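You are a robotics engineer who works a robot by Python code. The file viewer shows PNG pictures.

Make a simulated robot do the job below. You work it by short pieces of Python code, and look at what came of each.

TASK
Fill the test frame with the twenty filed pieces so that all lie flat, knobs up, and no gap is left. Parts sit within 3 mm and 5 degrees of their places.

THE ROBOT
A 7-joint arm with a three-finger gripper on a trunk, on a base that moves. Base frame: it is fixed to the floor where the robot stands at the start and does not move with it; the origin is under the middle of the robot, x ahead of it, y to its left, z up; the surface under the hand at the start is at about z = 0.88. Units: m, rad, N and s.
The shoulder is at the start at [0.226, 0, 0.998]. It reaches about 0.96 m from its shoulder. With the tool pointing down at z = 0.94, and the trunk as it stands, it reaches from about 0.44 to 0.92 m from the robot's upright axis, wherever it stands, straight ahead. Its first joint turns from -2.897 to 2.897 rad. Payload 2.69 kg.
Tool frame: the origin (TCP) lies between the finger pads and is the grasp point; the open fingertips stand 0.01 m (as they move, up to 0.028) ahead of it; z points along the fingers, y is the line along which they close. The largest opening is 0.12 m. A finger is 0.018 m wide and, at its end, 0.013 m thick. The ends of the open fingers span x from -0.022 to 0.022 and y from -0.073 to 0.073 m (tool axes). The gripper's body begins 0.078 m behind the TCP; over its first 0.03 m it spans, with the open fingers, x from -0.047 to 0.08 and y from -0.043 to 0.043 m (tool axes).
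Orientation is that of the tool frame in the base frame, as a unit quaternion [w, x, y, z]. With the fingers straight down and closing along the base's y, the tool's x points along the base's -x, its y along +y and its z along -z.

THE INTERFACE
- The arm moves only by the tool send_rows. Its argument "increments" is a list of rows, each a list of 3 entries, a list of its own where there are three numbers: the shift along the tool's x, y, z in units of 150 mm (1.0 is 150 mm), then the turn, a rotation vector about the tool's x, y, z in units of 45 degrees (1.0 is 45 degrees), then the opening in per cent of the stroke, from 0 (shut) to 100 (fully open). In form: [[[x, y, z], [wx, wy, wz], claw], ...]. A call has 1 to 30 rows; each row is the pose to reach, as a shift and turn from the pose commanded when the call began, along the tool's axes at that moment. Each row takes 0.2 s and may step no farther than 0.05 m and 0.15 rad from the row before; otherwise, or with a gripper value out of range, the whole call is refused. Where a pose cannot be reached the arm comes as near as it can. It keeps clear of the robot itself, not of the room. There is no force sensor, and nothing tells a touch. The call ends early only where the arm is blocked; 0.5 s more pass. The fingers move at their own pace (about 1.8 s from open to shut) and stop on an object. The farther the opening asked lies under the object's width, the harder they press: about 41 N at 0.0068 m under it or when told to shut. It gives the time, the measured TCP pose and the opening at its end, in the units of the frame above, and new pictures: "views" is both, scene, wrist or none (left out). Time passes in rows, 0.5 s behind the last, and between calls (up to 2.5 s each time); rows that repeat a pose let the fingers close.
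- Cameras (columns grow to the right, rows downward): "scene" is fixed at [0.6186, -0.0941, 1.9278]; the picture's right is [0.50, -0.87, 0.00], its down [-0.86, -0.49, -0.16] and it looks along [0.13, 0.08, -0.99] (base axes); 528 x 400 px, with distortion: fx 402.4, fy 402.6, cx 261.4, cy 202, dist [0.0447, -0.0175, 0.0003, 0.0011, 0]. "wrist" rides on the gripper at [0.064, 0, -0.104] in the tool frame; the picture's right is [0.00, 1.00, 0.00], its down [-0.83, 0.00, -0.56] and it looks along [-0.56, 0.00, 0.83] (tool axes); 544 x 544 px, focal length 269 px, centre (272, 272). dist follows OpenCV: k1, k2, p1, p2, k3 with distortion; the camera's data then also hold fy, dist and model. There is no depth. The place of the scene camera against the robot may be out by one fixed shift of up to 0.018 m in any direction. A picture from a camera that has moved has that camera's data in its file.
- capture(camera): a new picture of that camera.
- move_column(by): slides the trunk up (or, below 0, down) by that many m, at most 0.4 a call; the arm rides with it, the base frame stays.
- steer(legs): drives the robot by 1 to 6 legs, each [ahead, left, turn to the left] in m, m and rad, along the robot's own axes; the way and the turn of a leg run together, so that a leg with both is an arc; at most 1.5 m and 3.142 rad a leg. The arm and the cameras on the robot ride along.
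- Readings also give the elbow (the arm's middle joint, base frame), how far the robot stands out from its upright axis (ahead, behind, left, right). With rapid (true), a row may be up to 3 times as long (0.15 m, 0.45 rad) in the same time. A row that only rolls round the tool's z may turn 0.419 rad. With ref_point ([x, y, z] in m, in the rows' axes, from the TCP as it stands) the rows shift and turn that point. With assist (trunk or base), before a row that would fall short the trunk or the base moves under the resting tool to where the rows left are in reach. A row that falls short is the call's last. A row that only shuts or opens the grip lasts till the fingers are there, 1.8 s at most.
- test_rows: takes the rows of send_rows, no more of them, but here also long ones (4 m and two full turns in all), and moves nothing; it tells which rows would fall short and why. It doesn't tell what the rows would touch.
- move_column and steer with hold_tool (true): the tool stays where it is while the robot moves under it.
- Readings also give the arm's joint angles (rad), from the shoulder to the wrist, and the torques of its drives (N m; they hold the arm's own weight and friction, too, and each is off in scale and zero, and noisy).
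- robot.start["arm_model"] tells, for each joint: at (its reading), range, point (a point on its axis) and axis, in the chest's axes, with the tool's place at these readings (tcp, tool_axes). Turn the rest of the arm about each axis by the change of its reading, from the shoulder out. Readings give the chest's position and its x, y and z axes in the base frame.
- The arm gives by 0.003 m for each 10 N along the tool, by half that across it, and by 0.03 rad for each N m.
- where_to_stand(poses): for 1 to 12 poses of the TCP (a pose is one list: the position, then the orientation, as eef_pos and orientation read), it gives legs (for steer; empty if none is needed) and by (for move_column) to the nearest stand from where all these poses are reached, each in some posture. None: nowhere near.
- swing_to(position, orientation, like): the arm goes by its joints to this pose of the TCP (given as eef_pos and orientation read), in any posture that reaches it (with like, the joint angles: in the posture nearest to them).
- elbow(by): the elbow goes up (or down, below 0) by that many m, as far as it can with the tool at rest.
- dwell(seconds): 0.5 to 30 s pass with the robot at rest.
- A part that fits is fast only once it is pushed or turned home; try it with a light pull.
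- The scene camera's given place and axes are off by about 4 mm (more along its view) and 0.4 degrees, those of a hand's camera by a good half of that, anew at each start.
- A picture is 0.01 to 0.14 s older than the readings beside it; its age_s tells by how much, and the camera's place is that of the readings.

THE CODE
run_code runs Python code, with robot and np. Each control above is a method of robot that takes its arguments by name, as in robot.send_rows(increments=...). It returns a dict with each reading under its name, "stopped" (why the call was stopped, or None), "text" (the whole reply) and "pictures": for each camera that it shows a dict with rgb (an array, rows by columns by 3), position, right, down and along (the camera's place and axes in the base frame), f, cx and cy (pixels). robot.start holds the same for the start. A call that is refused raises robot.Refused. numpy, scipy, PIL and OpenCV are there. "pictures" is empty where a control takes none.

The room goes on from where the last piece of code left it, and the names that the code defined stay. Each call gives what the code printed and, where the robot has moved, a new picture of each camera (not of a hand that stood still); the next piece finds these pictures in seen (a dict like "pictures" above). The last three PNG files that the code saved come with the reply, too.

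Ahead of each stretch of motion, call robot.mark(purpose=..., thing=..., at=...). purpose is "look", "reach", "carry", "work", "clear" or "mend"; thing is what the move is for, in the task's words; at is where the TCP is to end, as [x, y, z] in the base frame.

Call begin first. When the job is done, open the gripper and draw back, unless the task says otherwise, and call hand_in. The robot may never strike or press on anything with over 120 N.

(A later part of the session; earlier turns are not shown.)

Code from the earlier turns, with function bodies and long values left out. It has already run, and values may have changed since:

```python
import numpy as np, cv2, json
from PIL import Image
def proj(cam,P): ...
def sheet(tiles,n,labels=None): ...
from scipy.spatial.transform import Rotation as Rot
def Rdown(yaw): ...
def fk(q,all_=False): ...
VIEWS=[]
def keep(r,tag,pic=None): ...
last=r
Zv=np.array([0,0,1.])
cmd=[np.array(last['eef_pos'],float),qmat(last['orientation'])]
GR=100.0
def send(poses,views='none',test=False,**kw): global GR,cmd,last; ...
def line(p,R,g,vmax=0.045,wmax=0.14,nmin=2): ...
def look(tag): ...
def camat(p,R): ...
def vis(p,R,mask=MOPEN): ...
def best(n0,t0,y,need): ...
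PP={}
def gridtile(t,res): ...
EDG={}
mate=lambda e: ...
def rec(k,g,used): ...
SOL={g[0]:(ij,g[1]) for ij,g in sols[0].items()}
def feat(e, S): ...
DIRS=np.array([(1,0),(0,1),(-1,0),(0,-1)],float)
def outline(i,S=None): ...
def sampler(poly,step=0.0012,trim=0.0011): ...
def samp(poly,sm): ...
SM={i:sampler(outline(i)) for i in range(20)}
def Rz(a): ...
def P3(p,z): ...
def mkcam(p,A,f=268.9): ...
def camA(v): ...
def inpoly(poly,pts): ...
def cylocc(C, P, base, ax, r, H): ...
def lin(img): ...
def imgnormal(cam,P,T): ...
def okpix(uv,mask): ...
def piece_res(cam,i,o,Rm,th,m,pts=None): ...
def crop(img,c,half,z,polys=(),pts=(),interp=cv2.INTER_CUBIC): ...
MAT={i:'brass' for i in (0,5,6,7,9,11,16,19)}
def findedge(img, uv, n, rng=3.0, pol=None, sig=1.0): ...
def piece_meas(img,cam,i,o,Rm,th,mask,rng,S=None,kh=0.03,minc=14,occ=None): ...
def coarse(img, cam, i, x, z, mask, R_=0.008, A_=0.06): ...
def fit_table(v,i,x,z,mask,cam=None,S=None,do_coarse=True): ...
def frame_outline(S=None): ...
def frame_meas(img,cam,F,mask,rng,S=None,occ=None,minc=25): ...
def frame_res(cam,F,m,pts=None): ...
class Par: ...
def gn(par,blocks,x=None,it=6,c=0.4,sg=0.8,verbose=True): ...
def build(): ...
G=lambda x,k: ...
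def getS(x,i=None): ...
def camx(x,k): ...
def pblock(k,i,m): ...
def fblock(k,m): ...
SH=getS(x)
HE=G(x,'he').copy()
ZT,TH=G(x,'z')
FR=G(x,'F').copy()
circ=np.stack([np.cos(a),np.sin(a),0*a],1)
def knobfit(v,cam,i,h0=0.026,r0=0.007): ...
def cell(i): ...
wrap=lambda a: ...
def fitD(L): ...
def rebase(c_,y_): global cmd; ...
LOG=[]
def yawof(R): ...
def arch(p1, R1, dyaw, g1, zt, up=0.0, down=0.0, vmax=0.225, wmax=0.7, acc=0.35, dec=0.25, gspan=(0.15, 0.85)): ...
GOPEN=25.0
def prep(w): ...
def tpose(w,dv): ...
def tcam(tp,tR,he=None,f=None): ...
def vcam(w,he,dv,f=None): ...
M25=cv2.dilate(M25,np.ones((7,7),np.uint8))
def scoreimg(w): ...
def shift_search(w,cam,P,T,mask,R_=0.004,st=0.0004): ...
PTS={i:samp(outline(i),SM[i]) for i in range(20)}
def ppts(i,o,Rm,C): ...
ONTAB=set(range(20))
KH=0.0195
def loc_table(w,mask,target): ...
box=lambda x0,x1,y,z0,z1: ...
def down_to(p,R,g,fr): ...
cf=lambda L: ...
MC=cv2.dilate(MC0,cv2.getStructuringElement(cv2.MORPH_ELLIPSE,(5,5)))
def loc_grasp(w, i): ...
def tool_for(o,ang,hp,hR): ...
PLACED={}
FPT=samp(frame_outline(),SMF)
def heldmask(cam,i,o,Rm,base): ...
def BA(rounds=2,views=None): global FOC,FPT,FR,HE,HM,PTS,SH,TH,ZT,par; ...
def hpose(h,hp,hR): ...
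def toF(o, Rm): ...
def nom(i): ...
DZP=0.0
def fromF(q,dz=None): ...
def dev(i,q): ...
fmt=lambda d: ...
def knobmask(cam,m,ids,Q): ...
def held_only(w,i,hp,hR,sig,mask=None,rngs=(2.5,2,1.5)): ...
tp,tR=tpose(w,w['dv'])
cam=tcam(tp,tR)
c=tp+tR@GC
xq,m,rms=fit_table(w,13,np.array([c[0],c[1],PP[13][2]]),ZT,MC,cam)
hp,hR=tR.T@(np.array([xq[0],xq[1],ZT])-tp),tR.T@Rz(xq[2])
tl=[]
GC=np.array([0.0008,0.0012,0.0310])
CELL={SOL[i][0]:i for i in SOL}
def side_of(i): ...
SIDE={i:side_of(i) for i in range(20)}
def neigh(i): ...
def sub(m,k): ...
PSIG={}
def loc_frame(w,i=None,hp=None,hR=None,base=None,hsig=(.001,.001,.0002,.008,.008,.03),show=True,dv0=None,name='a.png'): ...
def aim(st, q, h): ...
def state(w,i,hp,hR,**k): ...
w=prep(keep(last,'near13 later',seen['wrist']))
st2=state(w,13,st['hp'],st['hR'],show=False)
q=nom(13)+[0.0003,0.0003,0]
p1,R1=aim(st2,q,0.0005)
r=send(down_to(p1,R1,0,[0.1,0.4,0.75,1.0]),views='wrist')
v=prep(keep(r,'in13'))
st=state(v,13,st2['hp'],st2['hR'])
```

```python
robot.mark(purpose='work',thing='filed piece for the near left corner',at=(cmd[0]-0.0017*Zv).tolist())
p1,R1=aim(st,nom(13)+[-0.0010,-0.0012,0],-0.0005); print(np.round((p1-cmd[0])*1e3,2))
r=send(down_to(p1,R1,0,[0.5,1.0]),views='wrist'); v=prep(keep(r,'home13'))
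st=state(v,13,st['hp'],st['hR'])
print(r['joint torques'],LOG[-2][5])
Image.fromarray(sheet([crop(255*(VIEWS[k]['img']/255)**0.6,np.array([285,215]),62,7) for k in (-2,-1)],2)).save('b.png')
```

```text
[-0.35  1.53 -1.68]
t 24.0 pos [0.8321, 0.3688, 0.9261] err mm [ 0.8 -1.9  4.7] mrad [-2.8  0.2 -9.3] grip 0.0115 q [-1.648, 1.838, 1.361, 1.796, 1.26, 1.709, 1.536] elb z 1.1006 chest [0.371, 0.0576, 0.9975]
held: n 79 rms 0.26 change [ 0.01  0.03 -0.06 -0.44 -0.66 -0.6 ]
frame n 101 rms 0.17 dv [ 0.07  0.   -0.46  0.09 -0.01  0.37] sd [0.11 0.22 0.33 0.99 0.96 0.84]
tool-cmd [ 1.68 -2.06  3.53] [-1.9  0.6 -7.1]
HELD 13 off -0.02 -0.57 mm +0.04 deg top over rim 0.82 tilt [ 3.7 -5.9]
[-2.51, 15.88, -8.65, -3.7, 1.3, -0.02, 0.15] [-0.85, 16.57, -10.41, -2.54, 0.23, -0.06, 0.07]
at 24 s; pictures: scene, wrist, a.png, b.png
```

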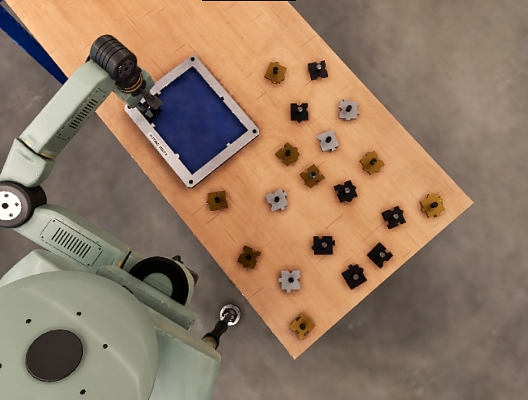

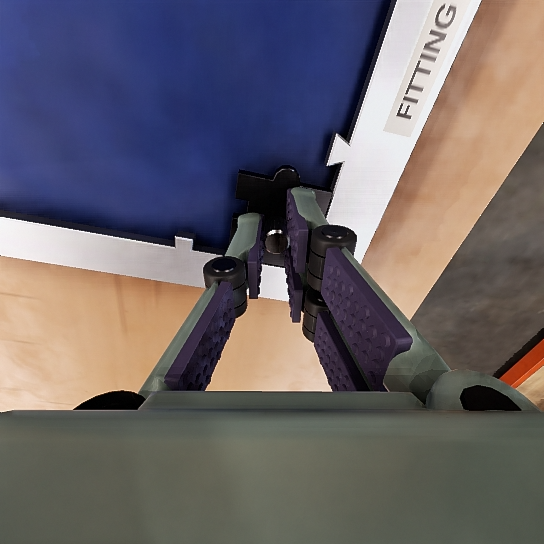

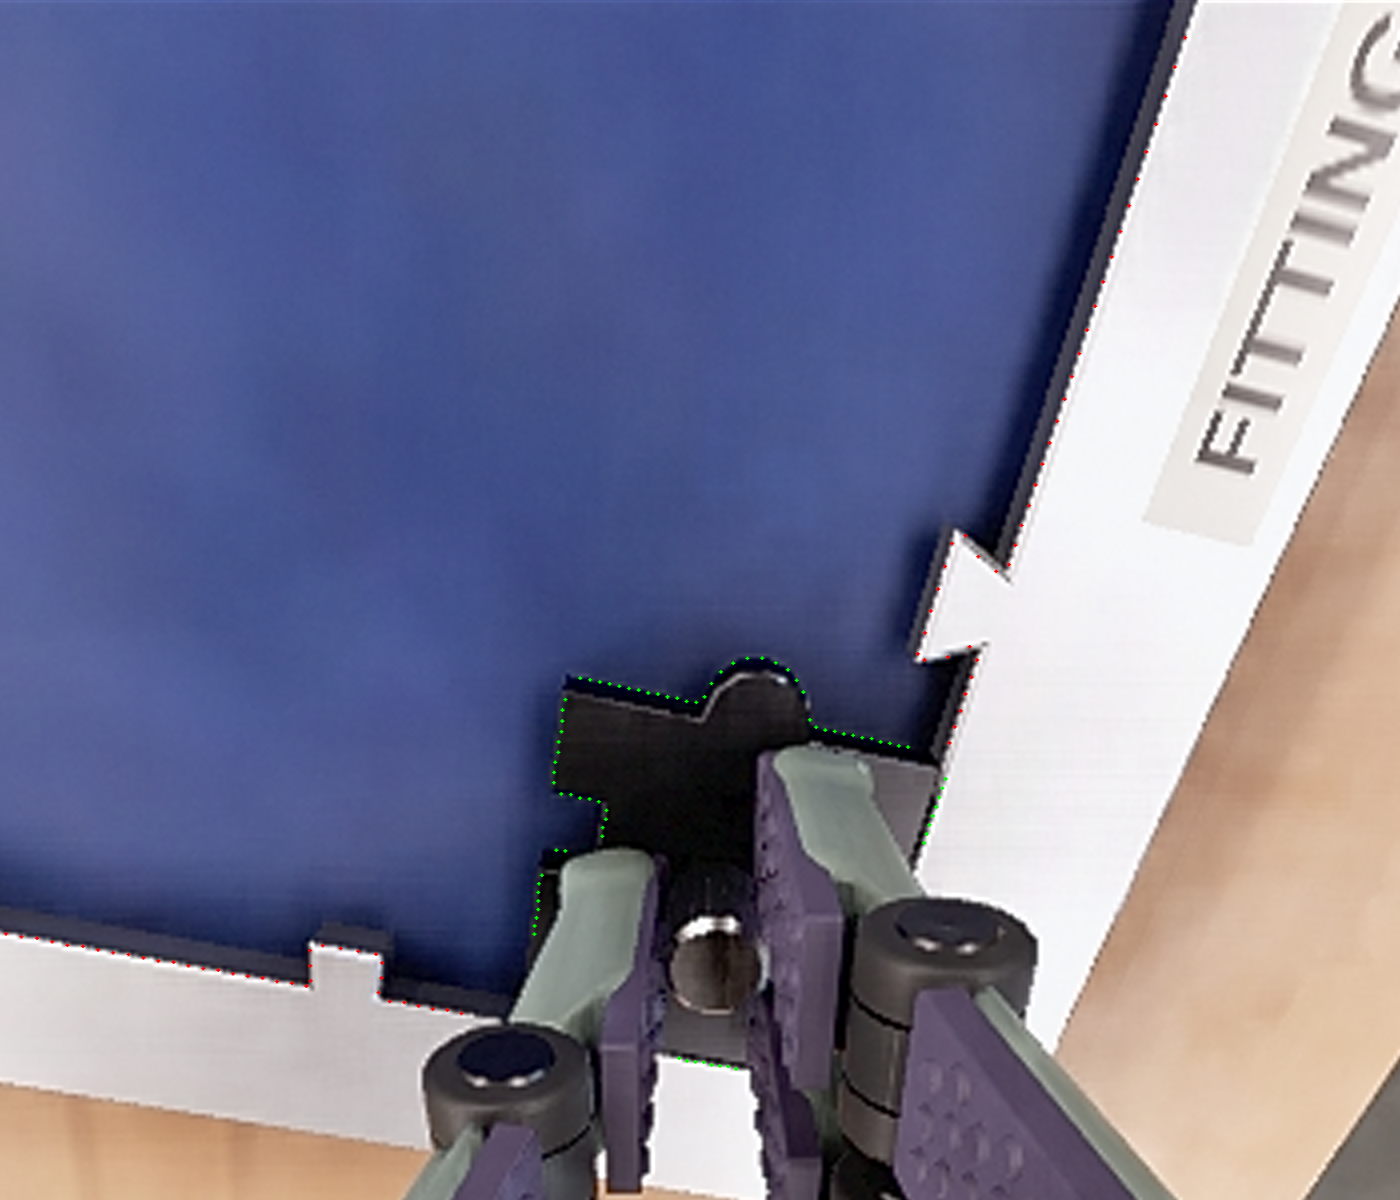

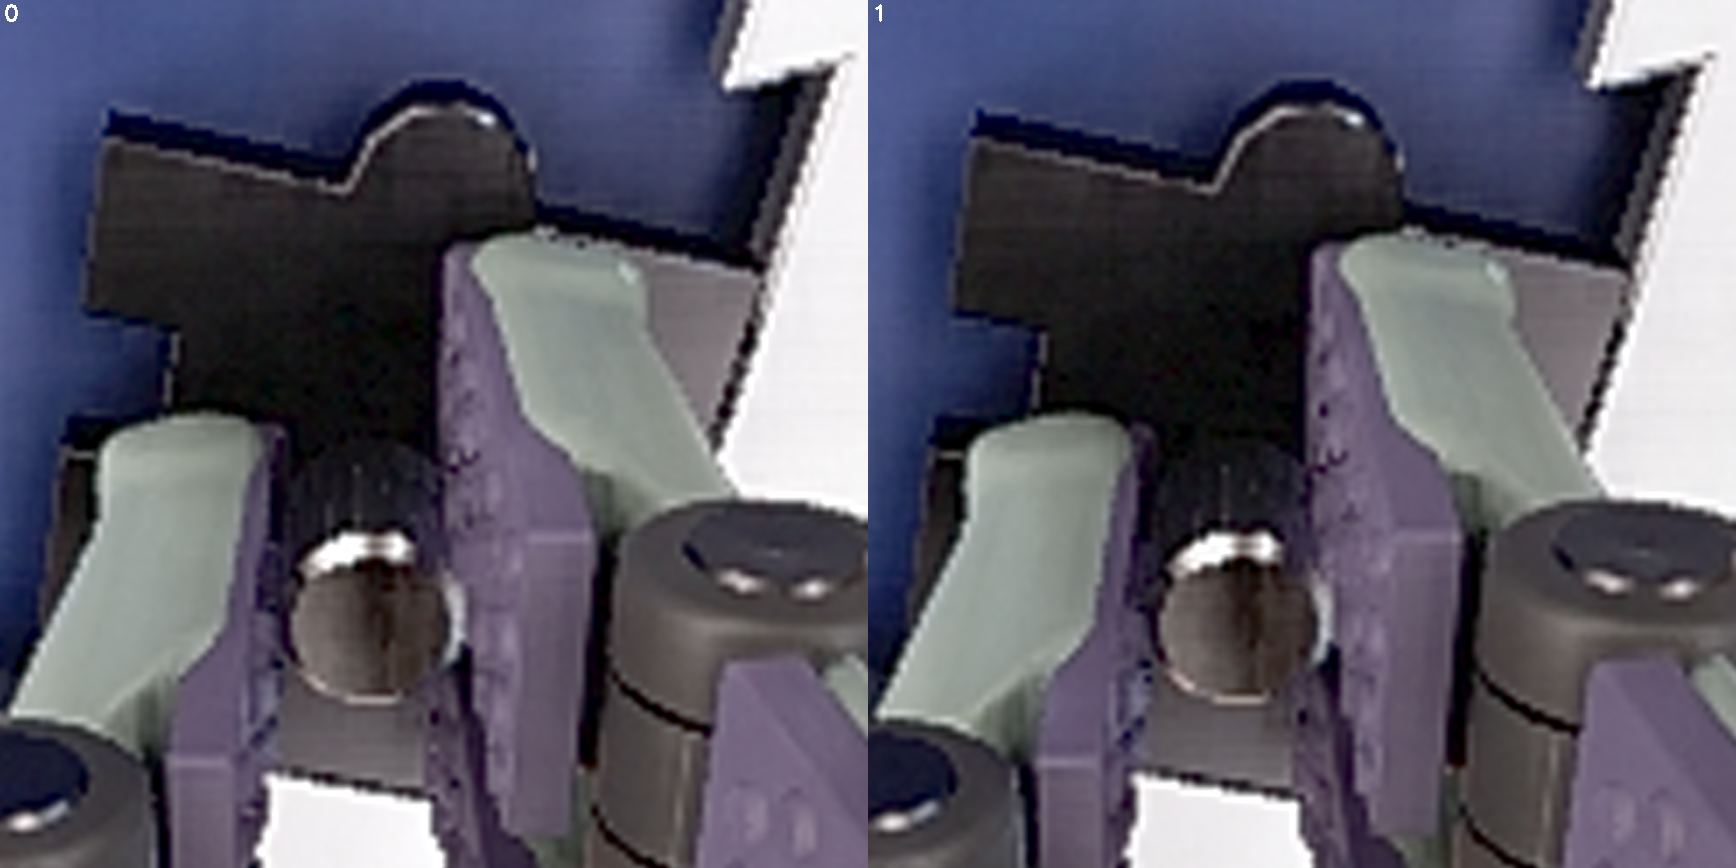

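```python
robot.mark(purpose='clear',thing='filed piece for the near left corner',at=cmd[0].tolist())
r=send([(cmd[0],cmd[1],GOPEN)],views='wrist'); v=prep(keep(r,'rel13'))
print(r['joint torques'])
PLACED[13]=st['q'].copy(); PSIG[13]=[.001,.001,.02]
for DZP in (0.0,0.001):
    o=loc_frame(v,base=M25)
Image.fromarray(crop(255*(v['img']/255)**0.6,np.array([280,215]),72,8)).save('b.png')
```

```text
t 24.8 pos [0.8321, 0.3715, 0.9242] err mm [0.8 0.8 2.8] mrad [-0.2 -2.8  3.5] grip 0.0296 q [-1.648, 1.838, 1.363, 1.792, 1.262, 1.707, 1.532] elb z 1.1006 chest [0.3711, 0.0578, 0.9975]
[-1.46, 15.49, -7.97, -1.76, 0.13, 0.45, 0.08]
frame n 107 rms 0.15 dv [ 0.08  0.16 -0.11 -0.02 -0.01 -0.04] sd [0.1  0.17 0.25 0.99 0.97 0.79]
tool-cmd [2.02 0.67 2.66] [ 0.3 -1.5  3. ]
  placed 13 45 -0.36 -0.49 mm +0.18 deg (was -0.02 -0.57 mm +0.04 deg) sd [0.14 0.21 4.85]
frame n 107 rms 0.15 dv [ 0.08  0.16 -0.1  -0.02  0.   -0.05] sd [0.1  0.17 0.25 0.99 0.97 0.79]
tool-cmd [2.02 0.66 2.67] [ 0.3 -1.5  3. ]
  placed 13 45 -0.13 -0.41 mm +0.13 deg (was -0.02 -0.57 mm +0.04 deg) sd [0.14 0.21 4.72]
at 25 s; pictures: scene, wrist, a.png, b.png
```

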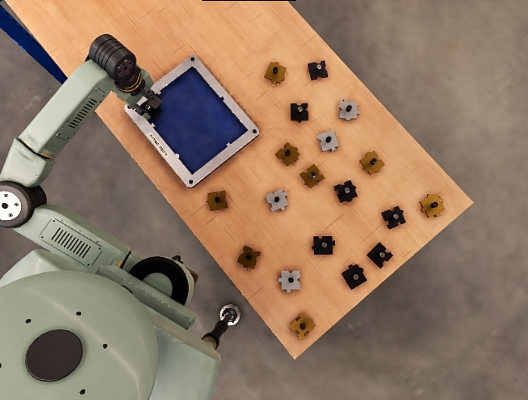

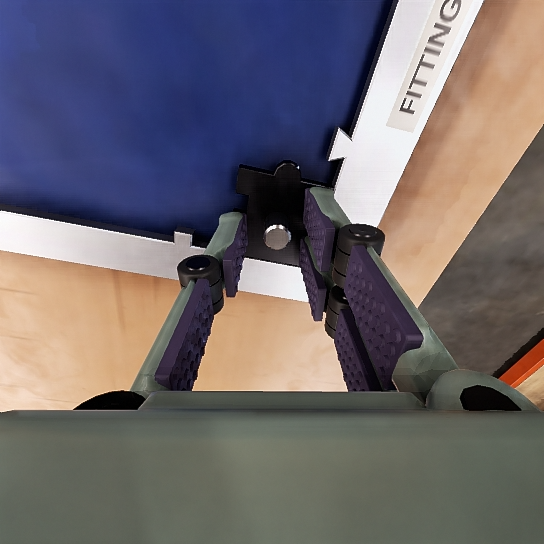

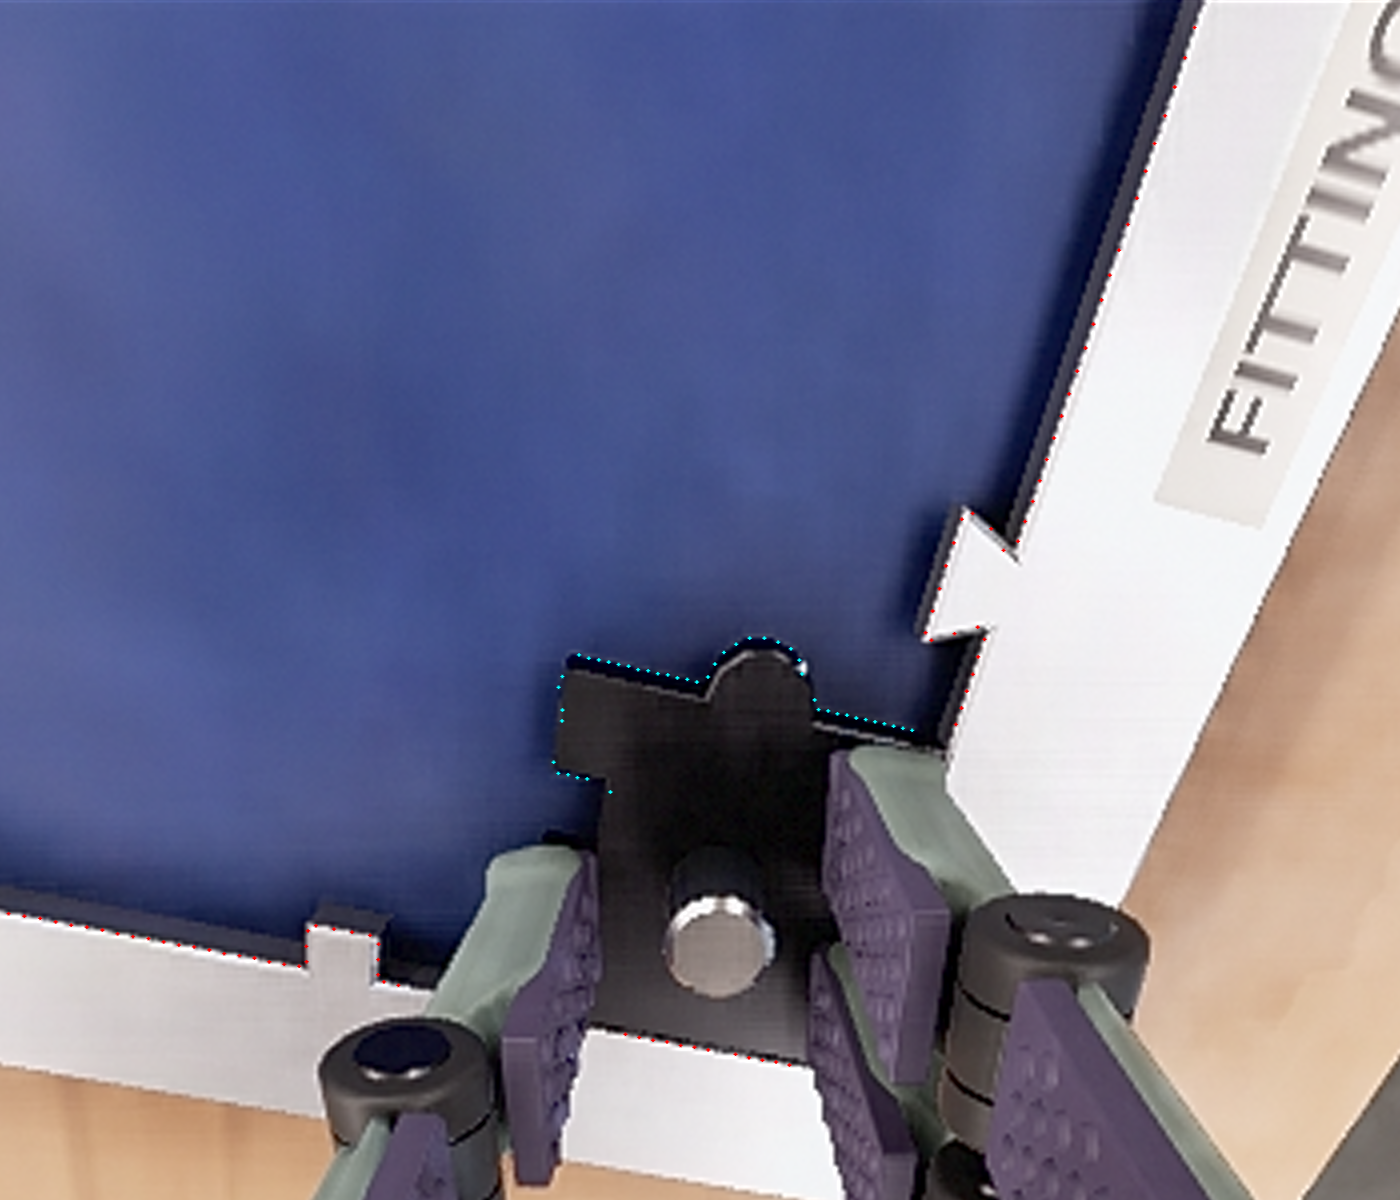

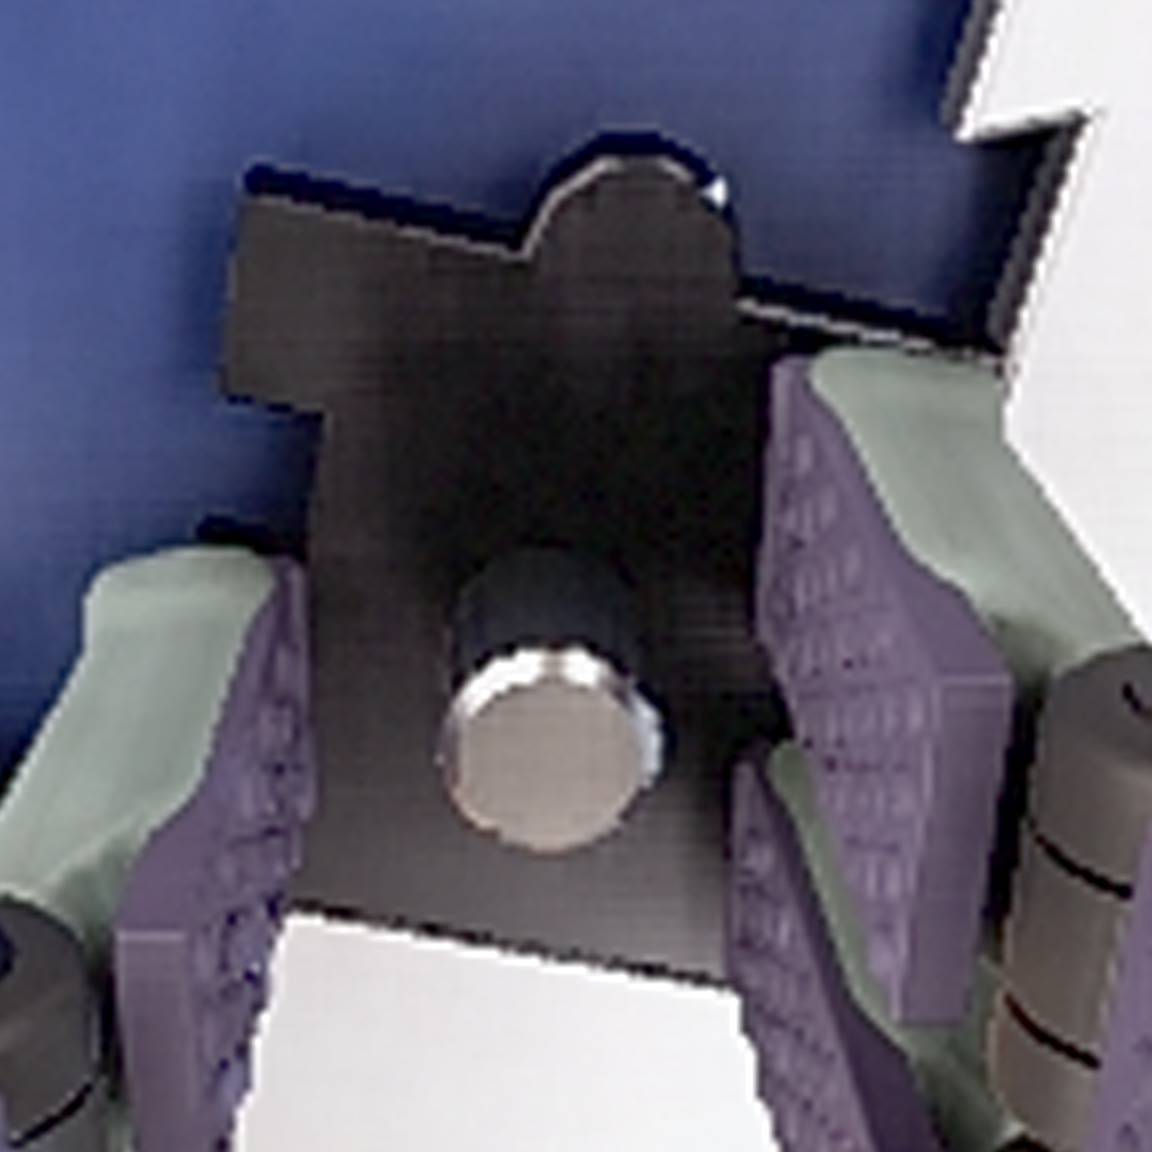

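```python
w=prep(keep(last,'rel13 later',seen['wrist'])); print(w['position']-v['position']); o=loc_frame(w,base=M25,show=False); VIEWS.pop()
def fkw(q,chest=np.array([0.371,0.0578,0.9977])):
    p,R=fk(q); Rc=Rz(0.004); return chest+Rc@p,Rc@R
for w,l in zip(VIEWS[8:],LOG):
    tp,tR=tpose(w,w['dv']); p,R=fkw(w['q'])
    print(w['tag'].ljust(9),'vis-cmd',np.round((tp-l[0])*1e3,2),np.round(Rot.from_matrix(tR@l[1].T).as_rotvec()*1e3,1),'fk-cmd',np.round((p-l[0])*1e3,2),np.round(Rot.from_matrix(R@l[1].T).as_rotvec()*1e3,1),'vis-fk',np.round((tp-p)*1e3,2),np.round(Rot.from_matrix(tR@R.T).as_rotvec()*1e3,1),l[5])
def jac(q):
    p,R,pts,axs=fk(q,True); return np.vstack([np.cross(axs,p-pts).T,axs.T])
print(np.round(jac(VIEWS[-1]['q']),3))
```

```text
[0. 0. 0.]
frame n 107 rms 0.15 dv [ 0.08  0.16 -0.1  -0.02  0.   -0.05] sd [0.1  0.17 0.25 0.99 0.97 0.79]
tool-cmd [2.02 0.67 2.66] [ 0.3 -1.5  3. ]
  placed 13 44 -0.14 -0.39 mm +0.13 deg (was -0.02 -0.57 mm +0.04 deg) sd [0.14 0.21 4.72]
hover13   vis-cmd [ 0.37  0.42 -1.22] [ 3.1 -2.3 -3.2] fk-cmd [ 1.25  0.73 -2.25] [ 2.2 -2.7 -3. ] vis-fk [-0.88 -0.31  1.03] [ 0.9  0.5 -0.1] [-0.26, 17.07, -9.98, -2.05, 0.14, -0.16, 0.05]
grasp13   vis-cmd [ 0.79 -1.55 -2.09] [ 2.8 -2.  -2.8] fk-cmd [ 1.5  -0.97 -3.03] [ 3.8 -2.1 -2.1] vis-fk [-0.71 -0.59  0.94] [-1.   0.1 -0.7] [-0.68, 17.13, -10.39, -1.68, 0.12, -0.11, 0.09]
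above13   vis-cmd [ 1.74 -1.42  0.87] [2.8 1.6 0.3] fk-cmd [ 1.66 -2.28  1.02] [ 1.5 -1.2 -2.2] vis-fk [ 0.08  0.86 -0.15] [1.3 2.7 2.5] [-0.13, 16.8, -10.78, -2.79, -0.03, 0.0, 0.12]
near13    vis-cmd [ 1.88 -0.93  1.64] [ 0.4  0.5 -2.7] fk-cmd [ 1.04 -0.84  1.26] [ 2.9  1.7 -2.8] vis-fk [ 0.84 -0.1   0.37] [-2.5 -1.2  0.1] [-0.31, 17.05, -10.62, -2.52, 0.07, -0.08, 0.07]
in13      vis-cmd [ 1.38 -1.02  2.27] [ 0.9  0.1 -7.2] fk-cmd [ 0.68 -0.33  1.6 ] [ 1.6  0.2 -6.2] vis-fk [ 0.69 -0.68  0.67] [-0.8 -0.1 -1. ] [-0.85, 16.57, -10.41, -2.54, 0.23, -0.06, 0.07]
home13    vis-cmd [ 1.68 -2.06  3.53] [-1.9  0.6 -7.1] fk-cmd [ 0.83 -1.01  3.03] [-0.5  1.1 -5.5] vis-fk [ 0.85 -1.05  0.49] [-1.4 -0.5 -1.5] [-2.51, 15.88, -8.65, -3.7, 1.3, -0.02, 0.15]
rel13     vis-cmd [2.02 0.66 2.67] [ 0.3 -1.5  3. ] fk-cmd [1.39 0.74 2.7 ] [ 0.1 -0.4  3.1] vis-fk [ 0.63 -0.08 -0.04] [ 0.1 -1.1 -0.1] [-1.46, 15.49, -7.97, -1.76, 0.13, 0.45, 0.08]
[[ 0.312 -0.006 -0.153 -0.081  0.045 -0.231  0.   ]
 [-0.363  0.073  0.09  -0.302  0.229  0.045 -0.   ]
 [ 0.     0.283 -0.372 -0.104  0.    -0.     0.   ]
 [ 0.     0.997 -0.074  0.186  0.972  0.192  0.   ]
 [ 0.     0.077  0.962  0.273 -0.19   0.981  0.   ]
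 [-1.     0.     0.264 -0.944  0.136  0.    -1.   ]]
at 25 s; pictures: none, as the robot has not moved
```

```python
PLACED[13]=o['Q'][13]; PSIG[13]=[.0003,.0003,.008]; DZP=0.0007
GC=np.array([0.0008,0.0012,0.0328])
NAME=lambda i:'%s filed piece for column %d, row %d'%(MAT[i],SOL[i][0][0]+1,SOL[i][0][1]+1)
YAW=yawof(cmd[1])
EP=np.array([0.0005,0,-0.0015]); EF=np.array([0.0017,-0.0012,0.0012])
def turn_of(i): return wrap(FR[2]+nom(i)[2]-PP[i][2])
def go(path,views='wrist'):
    t=send(path[:30],test=True)
    if not t.startswith('every'): print('TEST',t); raise RuntimeError('out of reach')
    while len(path)>30:
        r=send(path[:30]); path=path[30:]
        if r['stopped']: raise RuntimeError('stopped')
    r=send(path,views=views)
    if r['stopped']: raise RuntimeError('stopped')
    return r
def reach(i,pyaw,pre=(),zt=0.975,zh=0.946,up=0.022):
    global YAW,cmd,GR
    y1=pyaw-turn_of(i); R1=Rdown(y1); p=np.array([PP[i][0],PP[i][1],zh])-(R1@GC)*[1,1,0]-EP*[1,1,0]
    path=arch(p,R1,y1-YAW,GOPEN,zt,up=up,down=0.0)
    robot.mark(purpose='reach',thing=NAME(i),at=[float(p[0]),float(p[1]),0.919])
    print('reach',i,'rows',len(path),'yaw %.2f -> %.2f'%(YAW,y1))
    r=go(path); YAW=y1
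    return prep(keep(r,'hover%d'%i))
def grasp(i,w):
    global EP,hp,hR
    (tp,tR),q=loc_table(w,M25,i); e=tp-cmd[0]; EP=0.5*EP+0.5*e
    d=np.array([q[0],q[1],ZT])-(tp+tR@GC); print('tool-cmd',np.round(e*1e3,1),'to go',np.round(d*1e3,1))
    assert np.linalg.norm(d[:2])<0.006 and -0.035<d[2]<-0.015
    pg=cmd[0]+d+0.0004*Zv
    r=go(down_to(pg,cmd[1],GOPEN,[0.25,0.7,0.95,1.0])+[(pg,cmd[1],0.0)]); w=prep(keep(r,'grasp%d'%i))
    assert 0.009<r['grip_width']<0.015
    hp,hR=loc_grasp(w,i); w['held']=(i,hp,hR); print(r['joint torques'])
    return w
def carry(i,h=0.0125,zt=0.975,down=0.016,up=0.010):
    global YAW,st,EF
    o,Rm=fromF(nom(i),h); hpe=np.r_[GC[:2],hp[2]]
    p1,R1=tool_for(o,FR[2]+nom(i)[2],hp,hR); R1=Rdown(yawof(R1)); p1=o-R1@hpe-EF
    dy=wrap(yawof(R1)-yawof(cmd[1])-turn_of(i))+turn_of(i)
    path=arch(p1,R1,dy,0,zt,up=up,down=down); print('carry rows',len(path))
    robot.mark(purpose='carry',thing=NAME(i),at=[float(p1[0]),float(p1[1]),float(p1[2]-h+DZP)])
    r=go(path); ONTAB.discard(i); YAW+=dy
    w=prep(keep(r,'above%d'%i)); st=state(w,i,hp,hR); EF=0.5*EF+0.5*(st['tp']-cmd[0]); print(r['joint torques'])
    return w
w=reach(8,2.1); w=grasp(8,w); w=carry(8)
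```

```text
reach 8 rows 18 yaw 1.42 -> 1.79
t 28.9 pos [0.8993, -0.1991, 0.9439] err mm [-0.3  0.5 -2.1] mrad [ 4.1  1.9 -0.9] grip 0.0301 q [-0.36, 1.963, 1.447, 1.684, 1.164, 1.644, -0.002] elb z 1.1392 chest [0.3703, 0.0583, 0.9982]
rms 0.1807550699823576 step 0.0010094419881460468
used [(4, 135), (6, 161), (7, 129), (8, 108), (14, 106)] dv [-0.74  0.44  0.09 -1.14 -0.47  0.03] target shift [-0.06  0.02 -0.67]
tool-cmd [-0.5  0.4 -1.7] to go [  1.   -0.5 -25.8]
t 30.8 pos [0.9016, -0.2004, 0.9192] err mm [ 1.  -0.3 -1.4] mrad [ 1.3  1.6 -3.7] grip 0.0116 q [-0.36, 1.934, 1.48, 1.709, 1.197, 1.607, -0.01] elb z 1.1306 chest [0.3703, 0.0582, 0.9982]
rms 0.1789185133525417 step 0.0002728293227488868
used [(4, 146), (6, 144), (7, 123), (14, 84), (8, 82)] dv [-0.67  0.94 -0.35 -0.86  0.62 -0.07] moved [0.79 0.2  8.72] in hand [ 0.16  1.18 33.49] tool-cmd [ 0.46  0.02 -1.42] [ 1.1  1.5 -2.3]
[-0.39, 17.16, -10.29, -3.15, 0.03, -0.05, 0.12]
carry rows 17
t 35.1 pos [0.8157, 0.3255, 0.9392] err mm [ 1.8 -0.1  0.9] mrad [ 1.   1.7 -1.9] grip 0.0116 q [-1.67, 1.85, 1.292, 1.922, 1.208, 1.728, 0.74] elb z 1.1076 chest [0.3704, 0.0582, 0.9977]
held: n 76 rms 0.33 change [-0.03  0.14 -0.02  2.87  1.59 -8.36]
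frame n 124 rms 0.09 dv [-0.9   0.58  0.22 -0.07  0.04 -0.12] sd [0.12 0.12 0.13 0.97 0.96 0.68]
tool-cmd [1.7  0.35 0.56] [ 0.1  2.8 -0.7]
  placed 13 36 -0.05 -0.51 mm +0.12 deg (was -0.14 -0.39 mm +0.13 deg) sd [0.23 0.13 4.84]
HELD 8 off -1.76 -1.23 mm +0.44 deg top over rim 11.88 tilt [ 0.4 -2.2]
[-0.64, 15.21, -10.2, -2.63, 0.14, -0.22, 0.06]
at 35 s; pictures: scene, wrist, a.png
```

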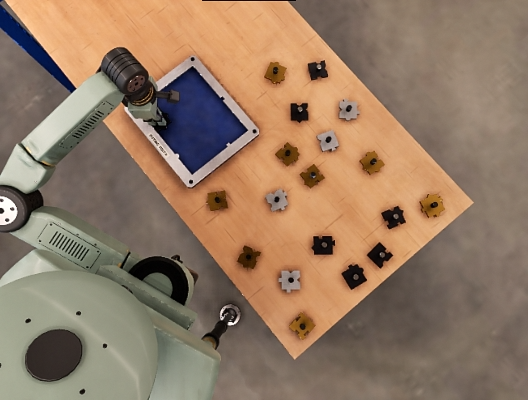

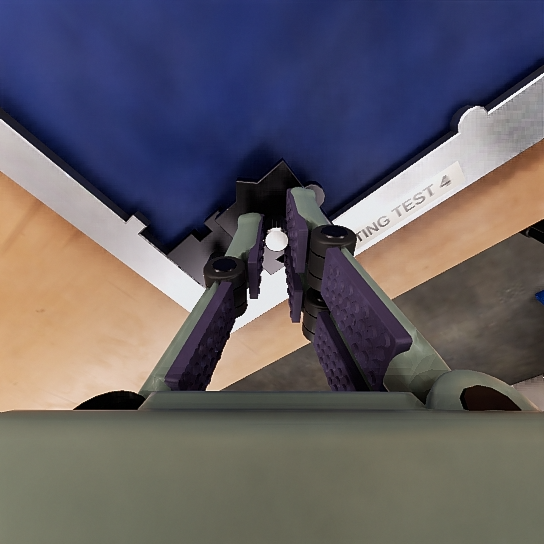

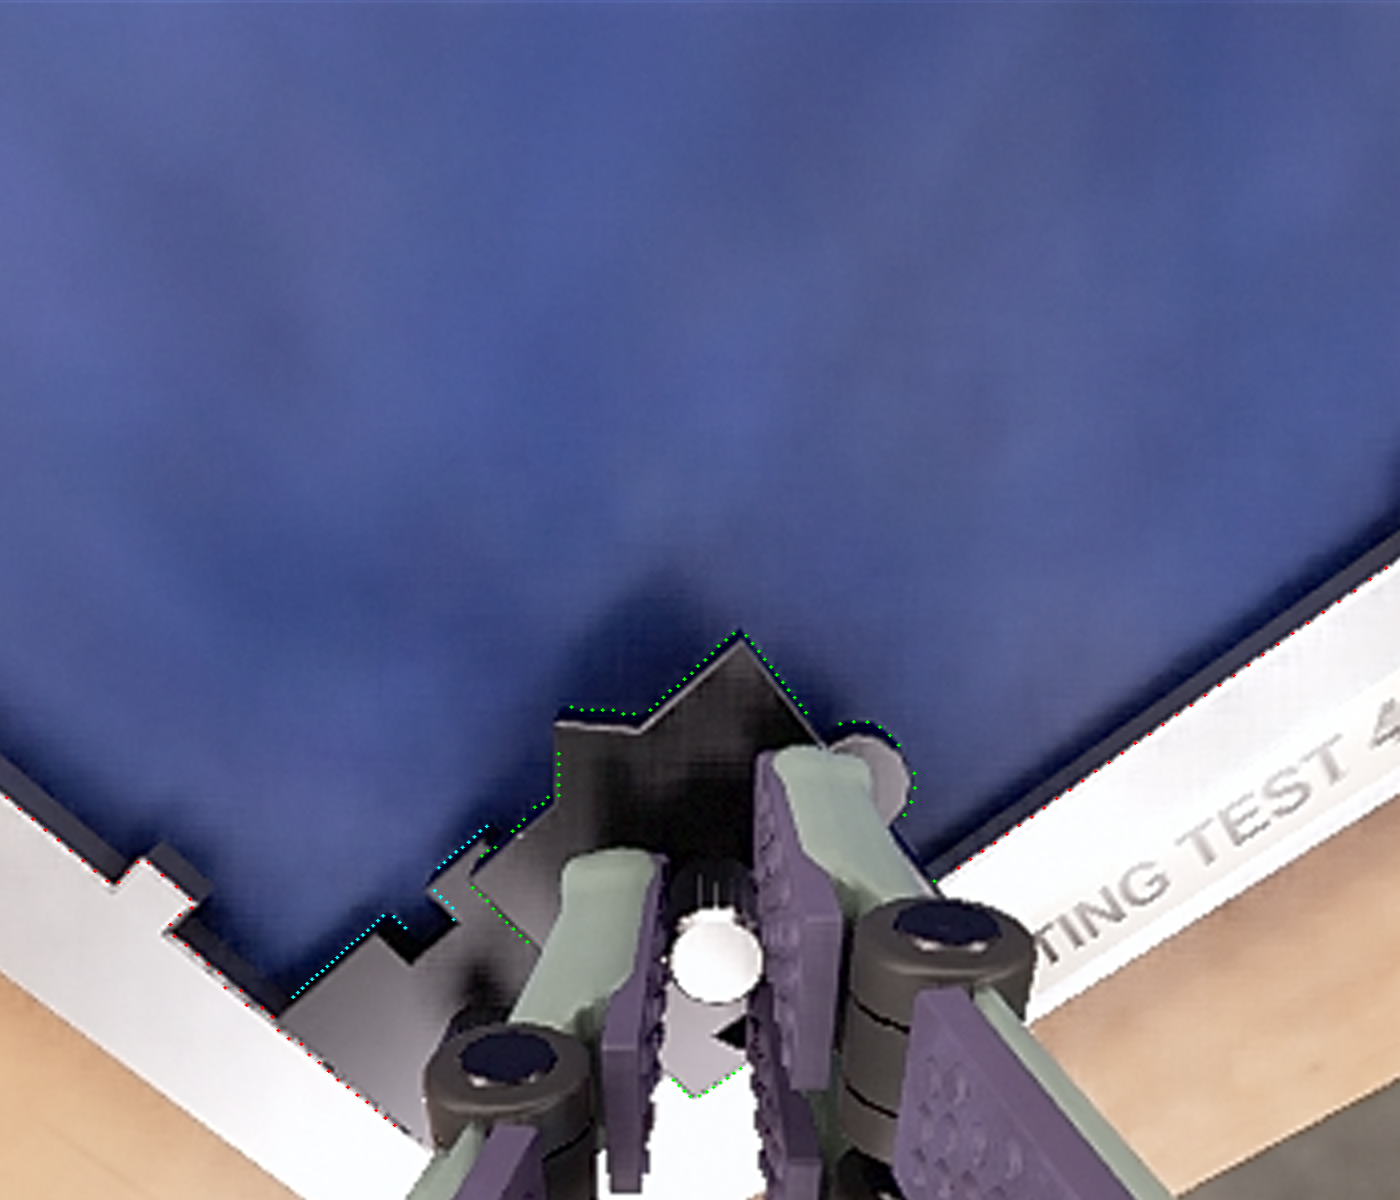

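```python
piece_meas_tab=piece_meas
def piece_meas2(img,cam,i,o,Rm,th,mask,rng,S=None,kh=0.03,minc=10,occ=None,levels=(0,1)):
    poly=outline(i,S); p,t=samp(poly,SM[i]); T=P3(t,0)@Rm.T; Nn=P3(np.stack([t[:,1],-t[:,0]],1),0)@Rm.T
    Pt=o+P3(p,0)@Rm.T; C=cam['position']; face=((C-Pt)*Nn).sum(1)>0
    if ((Pt-C)@cam['along']).min()<0.02: return None
    top=proj(cam,o+P3(poly,0)@Rm.T); bot=proj(cam,o+P3(poly,-th)@Rm.T); mid=proj(cam,o+P3(poly,-th/2)@Rm.T); L=[]
    for lev in levels:
        if lev==1 and MAT[i]!='black': continue
        P=Pt-lev*th*Rm[:,2]; uv,n=imgnormal(cam,P,T); n*=np.sign(((proj(cam,P+Nn*1e-4)-uv)*n).sum(1))[:,None]
        ok=okpix(uv,mask)&okpix(uv+n*1.0,mask)&okpix(uv-n*1.0,mask)&~inpoly(top,uv+n*1.2)
        if kh>0.005: ok&=~cylocc(C,P,o,Rm[:,2],0.0085,kh)
        wall=inpoly(bot,uv+n*1.0)|inpoly(mid,uv+n*1.0)
        if lev==1: ok&=face&~wall; pol=np.ones(len(uv))
        else:
            pol=np.where(wall,-1.,0.)
            if MAT[i]=='black': ok&=wall|~face
        ids=np.where(ok)[0]
        if not len(ids): continue
        off,g=findedge(img,uv[ids],n[ids],rng,pol[ids]); k=g>minc; ids=ids[k]
        L.append(dict(ids=ids,lev=np.full(len(ids),float(lev)),e=uv[ids]+n[ids]*off[k][:,None],n=n[ids],g=g[k],wall=wall[ids],w=np.sqrt(np.clip(g[k]/45,0.15,1))))
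    if not L: return None
    return {k:np.concatenate([l[k] for l in L]) for k in L[0]}
def piece_res(cam,i,o,Rm,th,m,pts=None):
    p=(samp(outline(i),SM[i])[0] if pts is None else pts)[m['ids']]
    P=o+np.column_stack([p,-th*m['lev']])@Rm.T
    return ((proj(cam,P)-m['e'])*m['n']).sum(1)*m.get('w',1.0)
cam0=tcam(np.zeros(3),np.eye(3)); tl=[]
for k,i,(h0,R0) in [(9,13,(None,None)),(10,13,(None,None)),(11,13,(None,None)),(len(VIEWS)-2,8,(hp,hR)),(len(VIEWS)-1,8,(hp,hR))]:
    if h0 is None:
        w=VIEWS[9]; tp,tR=tpose(w,w['dv']); h0,R0=tR.T@(np.array([xq[0],xq[1],ZT])-tp),tR.T@Rz(xq[2])
    w=VIEWS[k]
    for sz in (0.0002,0.002):
        par=Par(); par.add('h',np.zeros(6),[.001,.001,sz,.008,.008,.03],[1e-3]*3+[1e-2]*3); x=np.zeros(6)
        for rng in (2.5,2,1.5):
            m=piece_meas2(w['img'],cam0,i,*hpose(x,h0,R0),TH,MC,rng,kh=KH)
            x,sd=gn(par,[(['h'],lambda x:piece_res(cam0,i,*hpose(x,h0,R0),TH,m,PTS[i][0]))],x,it=3,verbose=False)
        res=piece_res(cam0,i,*hpose(x,h0,R0),TH,m,PTS[i][0])/m['w']
        print(w['tag'],len(res),np.round((h0+x[:3])*1e3,2),np.round(x[3:]*1e3,1),'sdz %.2f'%(sd[2]*1e3),'res top-wall %.2f top-free %.2f bottom %.2f'%(np.median(res[(m['lev']==0)&m['wall']]),np.median(res[(m['lev']==0)&~m['wall']]),np.median(res[m['lev']==1])))
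    tl.append(crop(255*(w['img']/255)**0.55,np.array([280,215]),62,7,pts=[(m['e'][m['lev']==0],(0,255,0)),(m['e'][m['lev']==1],(255,255,0))]))
Image.fromarray(sheet(tl[-2:],2)).save('a.png')
```

```text
grasp13 106 [ 1.05  0.94 30.45] [ 0.2 -2.6 -0.5] sdz 0.18 res top-wall -0.19 top-free 0.02 bottom 0.07
grasp13 106 [ 1.08  0.94 30.34] [ 0.3 -2.3 -0.6] sdz 0.36 res top-wall -0.19 top-free 0.05 bottom 0.08
above13 106 [ 0.81  1.31 30.52] [-0.2 -2.2 22.5] sdz 0.18 res top-wall -0.04 top-free 0.11 bottom -0.04
above13 106 [ 0.75  1.31 30.7 ] [-0.3 -2.8 22.6] sdz 0.39 res top-wall -0.06 top-free 0.04 bottom -0.05
near13 106 [ 0.81  1.28 30.54] [ 0.2 -2.5 22.3] sdz 0.18 res top-wall -0.07 top-free 0.16 bottom -0.02
near13 106 [ 0.71  1.28 30.87] [ 0.2 -3.6 22.7] sdz 0.41 res top-wall -0.06 top-free 0.03 bottom -0.04
grasp8 131 [ 0.21  1.14 33.46] [-0.7 -3.8  0.9] sdz 0.17 res top-wall -0.11 top-free -0.05 bottom 0.06
grasp8 130 [ 0.24  1.14 33.34] [-1.4 -3.2  0.9] sdz 0.35 res top-wall -0.10 top-free 0.00 bottom 0.07
above8 125 [ 0.25  1.22 33.52] [ -1.6  -1.7 -10.1] sdz 0.18 res top-wall -0.06 top-free 0.05 bottom 0.09
above8 125 [ 0.19  1.23 33.74] [ -1.7  -3.1 -10.2] sdz 0.39 res top-wall -0.07 top-free 0.02 bottom 0.07
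at 35 s; pictures: a.png
```

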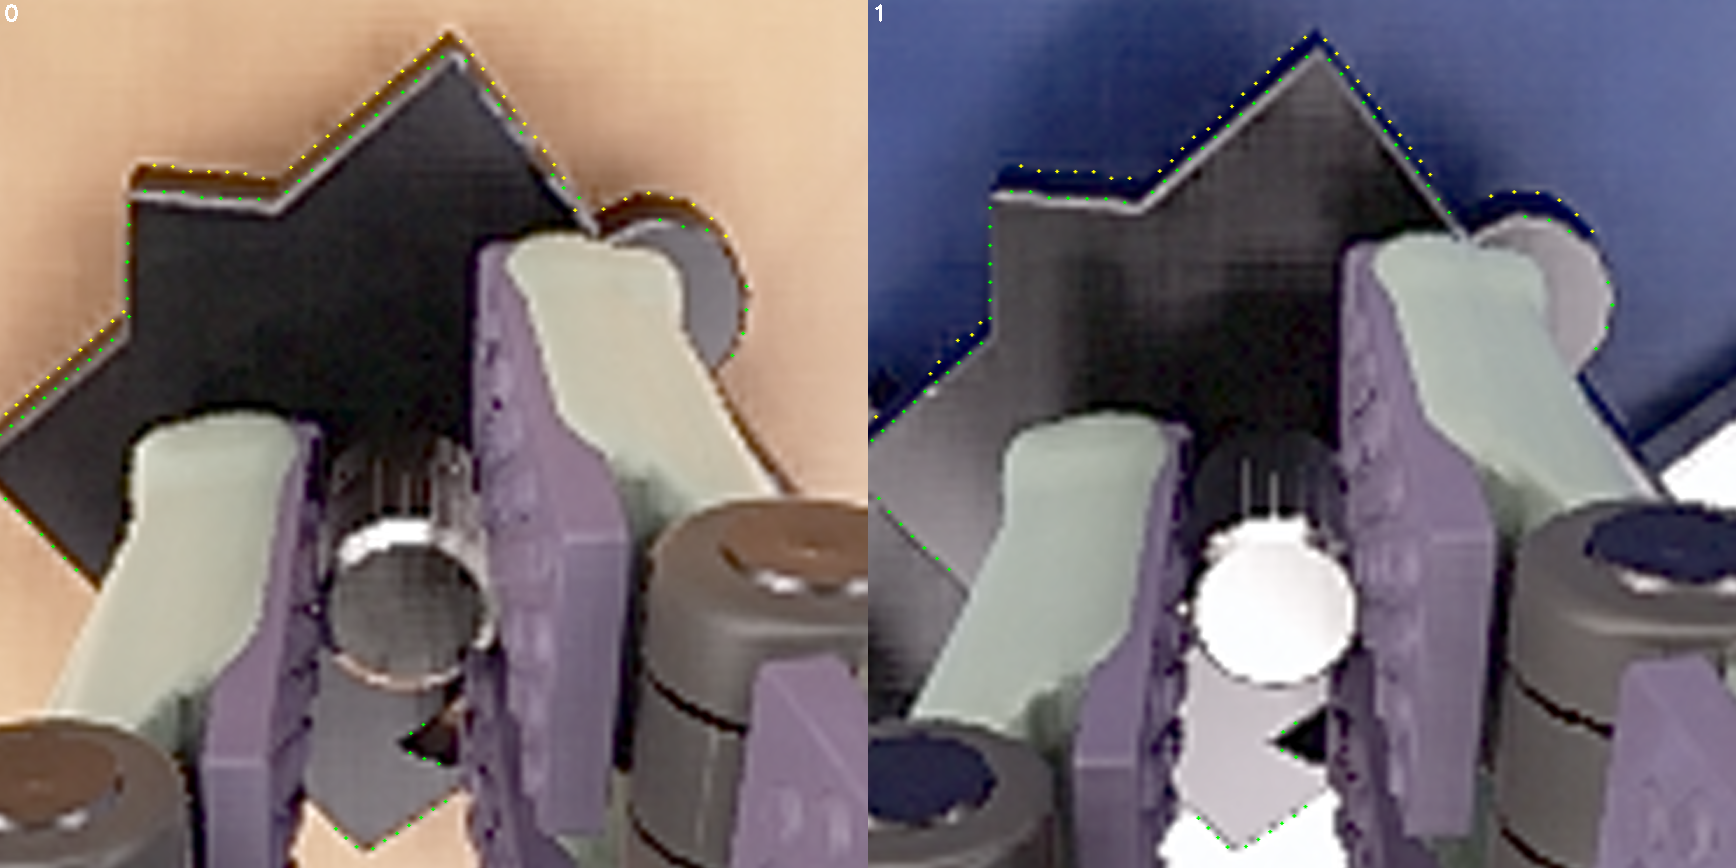

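```python
def with2(fn):
    def g(*a,**k):
        global piece_meas
        piece_meas=piece_meas2
        try: return fn(*a,**k)
        finally: piece_meas=piece_meas_tab
    return g
loc_frame1=loc_frame; loc_frame=with2(loc_frame1)
def R2(a): return Rz(a)[:2,:2]
def sdist(poly,pts):
    a=poly; d=np.roll(poly,-1,0)-a; u=np.clip(((pts[:,None]-a)*d).sum(2)/(d*d).sum(1),0,1)
    D=np.linalg.norm(pts[:,None]-a-u[...,None]*d,axis=2).min(1); return np.where(inpoly(poly,pts),-D,D)
def gaps(i,q,Q):
    me=q[:2]+outline(i)@R2(q[2]).T; out={}; S=dict(SH); S['fc']=0.25
    for n_ in set(neigh(i)):
        if n_=='F': fo=frame_outline(S); out['F']=min((-sdist(fo,me)).min(),sdist(me,fo).min())
        elif n_ in Q: ot=Q[n_][:2]+outline(n_)@R2(Q[n_][2]).T; out[n_]=min(sdist(ot,me).min(),sdist(me,ot).min())
    return out
from scipy.optimize import minimize
def target(i,Q):
    S=dict(SH); S['fc']=0.25; fo=frame_outline(S); ol=outline(i)
    ots=[Q[n_][:2]+outline(n_)@R2(Q[n_][2]).T for n_ in set(neigh(i)) if n_ in Q]
    def f(y):
        q=nom(i)+y*[1e-3,1e-3,1/24]; me=q[:2]+ol@R2(q[2]).T; c=0
        ds=[np.r_[sdist(o_,me),sdist(me,o_)] for o_ in ots]+([np.r_[-sdist(fo,me),sdist(me,fo)]] if 'F' in neigh(i) else [])
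        return sum(np.log(np.exp(-d/0.00012).sum()+0.05) for d in ds)*0.12+0.6*(y[:2]@y[:2])+1.0*y[2]**2 if ds else y@y
    y=minimize(f,np.zeros(3),method='Nelder-Mead',options=dict(xatol=0.005,fatol=1e-4,initial_simplex=np.vstack([np.zeros(3),np.eye(3)*0.2]))).x
    q=nom(i)+y*[1e-3,1e-3,1/24]; print('target',fmt(dev(i,q)),{k:round(g_*1e3,2) for k,g_ in gaps(i,q,Q).items()}); return q
def upd(st):
    for j in st['Q']: PLACED[j]=st['Q'][j]
def step(i,q,h,fr,tag):
    global st
    p1,R1=aim(st,q,h); print('move',np.round(Rz(-FR[2])@(p1-cmd[0])*1e3,2))
    r=go(down_to(p1,R1,0,fr)); w=prep(keep(r,'%s%d'%(tag,i)))
    h0=st['hp'].copy(); st=state(w,i,st['hp'],st['hR'],hsig=(.0005,.0005,.00015,.005,.005,.02))
    print('gaps',{k:round(g_*1e3,2) for k,g_ in gaps(i,st['q'],st['Q']).items()},'torque change',np.round(np.array(LOG[-1][5])-LOG[-2][5],2))
    return w
st=state(VIEWS[-1],8,hp,hR); upd(st); qt=target(8,PLACED)
w=step(8,qt,0.009,[0.5,1.0],'near')
```

```text
held: n 127 rms 0.19 change [  0.09   0.04   0.03  -1.74  -1.83 -10.27]
frame n 124 rms 0.09 dv [-0.89  0.58  0.22 -0.08  0.06 -0.14] sd [0.12 0.12 0.13 0.97 0.96 0.68]
tool-cmd [1.7  0.35 0.56] [ 0.1  2.8 -0.8]
  placed 13 68 -0.07 -0.54 mm +0.15 deg (was -0.14 -0.39 mm +0.13 deg) sd [0.19 0.13 4.92]
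HELD 8 off -1.75 -1.07 mm +0.54 deg top over rim 11.83 tilt [-1.   3.4]
target +0.10 -0.12 mm +0.34 deg {13: np.float64(0.13), 'F': np.float64(0.22)}
move [ 1.86  0.95 -2.83]
t 35.7 pos [0.8157, 0.3229, 0.9365] err mm [ 1.6 -0.7  1. ] mrad [1.  1.7 1.7] grip 0.0116 q [-1.669, 1.85, 1.293, 1.929, 1.21, 1.724, 0.731] elb z 1.1043 chest [0.3715, 0.0584, 0.9972]
held: n 124 rms 0.20 change [-0.01 -0.01  0.01 -0.11 -0.29 -1.07]
frame n 125 rms 0.12 dv [-0.95  0.33  0.64 -0.16  0.03 -0.16] sd [0.12 0.12 0.13 0.97 0.96 0.7 ]
tool-cmd [ 1.47 -0.49  1.56] [0.6 2.  2. ]
  placed 13 63 -0.02 -0.61 mm +0.20 deg (was -0.07 -0.54 mm +0.15 deg) sd [0.2  0.13 5.04]
HELD 8 off +0.93 -0.03 mm +0.56 deg top over rim 9.99 tilt [-0.2  3.1]
gaps {13: np.float64(0.21), 'F': np.float64(-0.56)} torque change [ 0.08  0.02  0.11 -0.03 -0.02  0.04 -0.02]
at 36 s; pictures: scene, wrist, a.png
```

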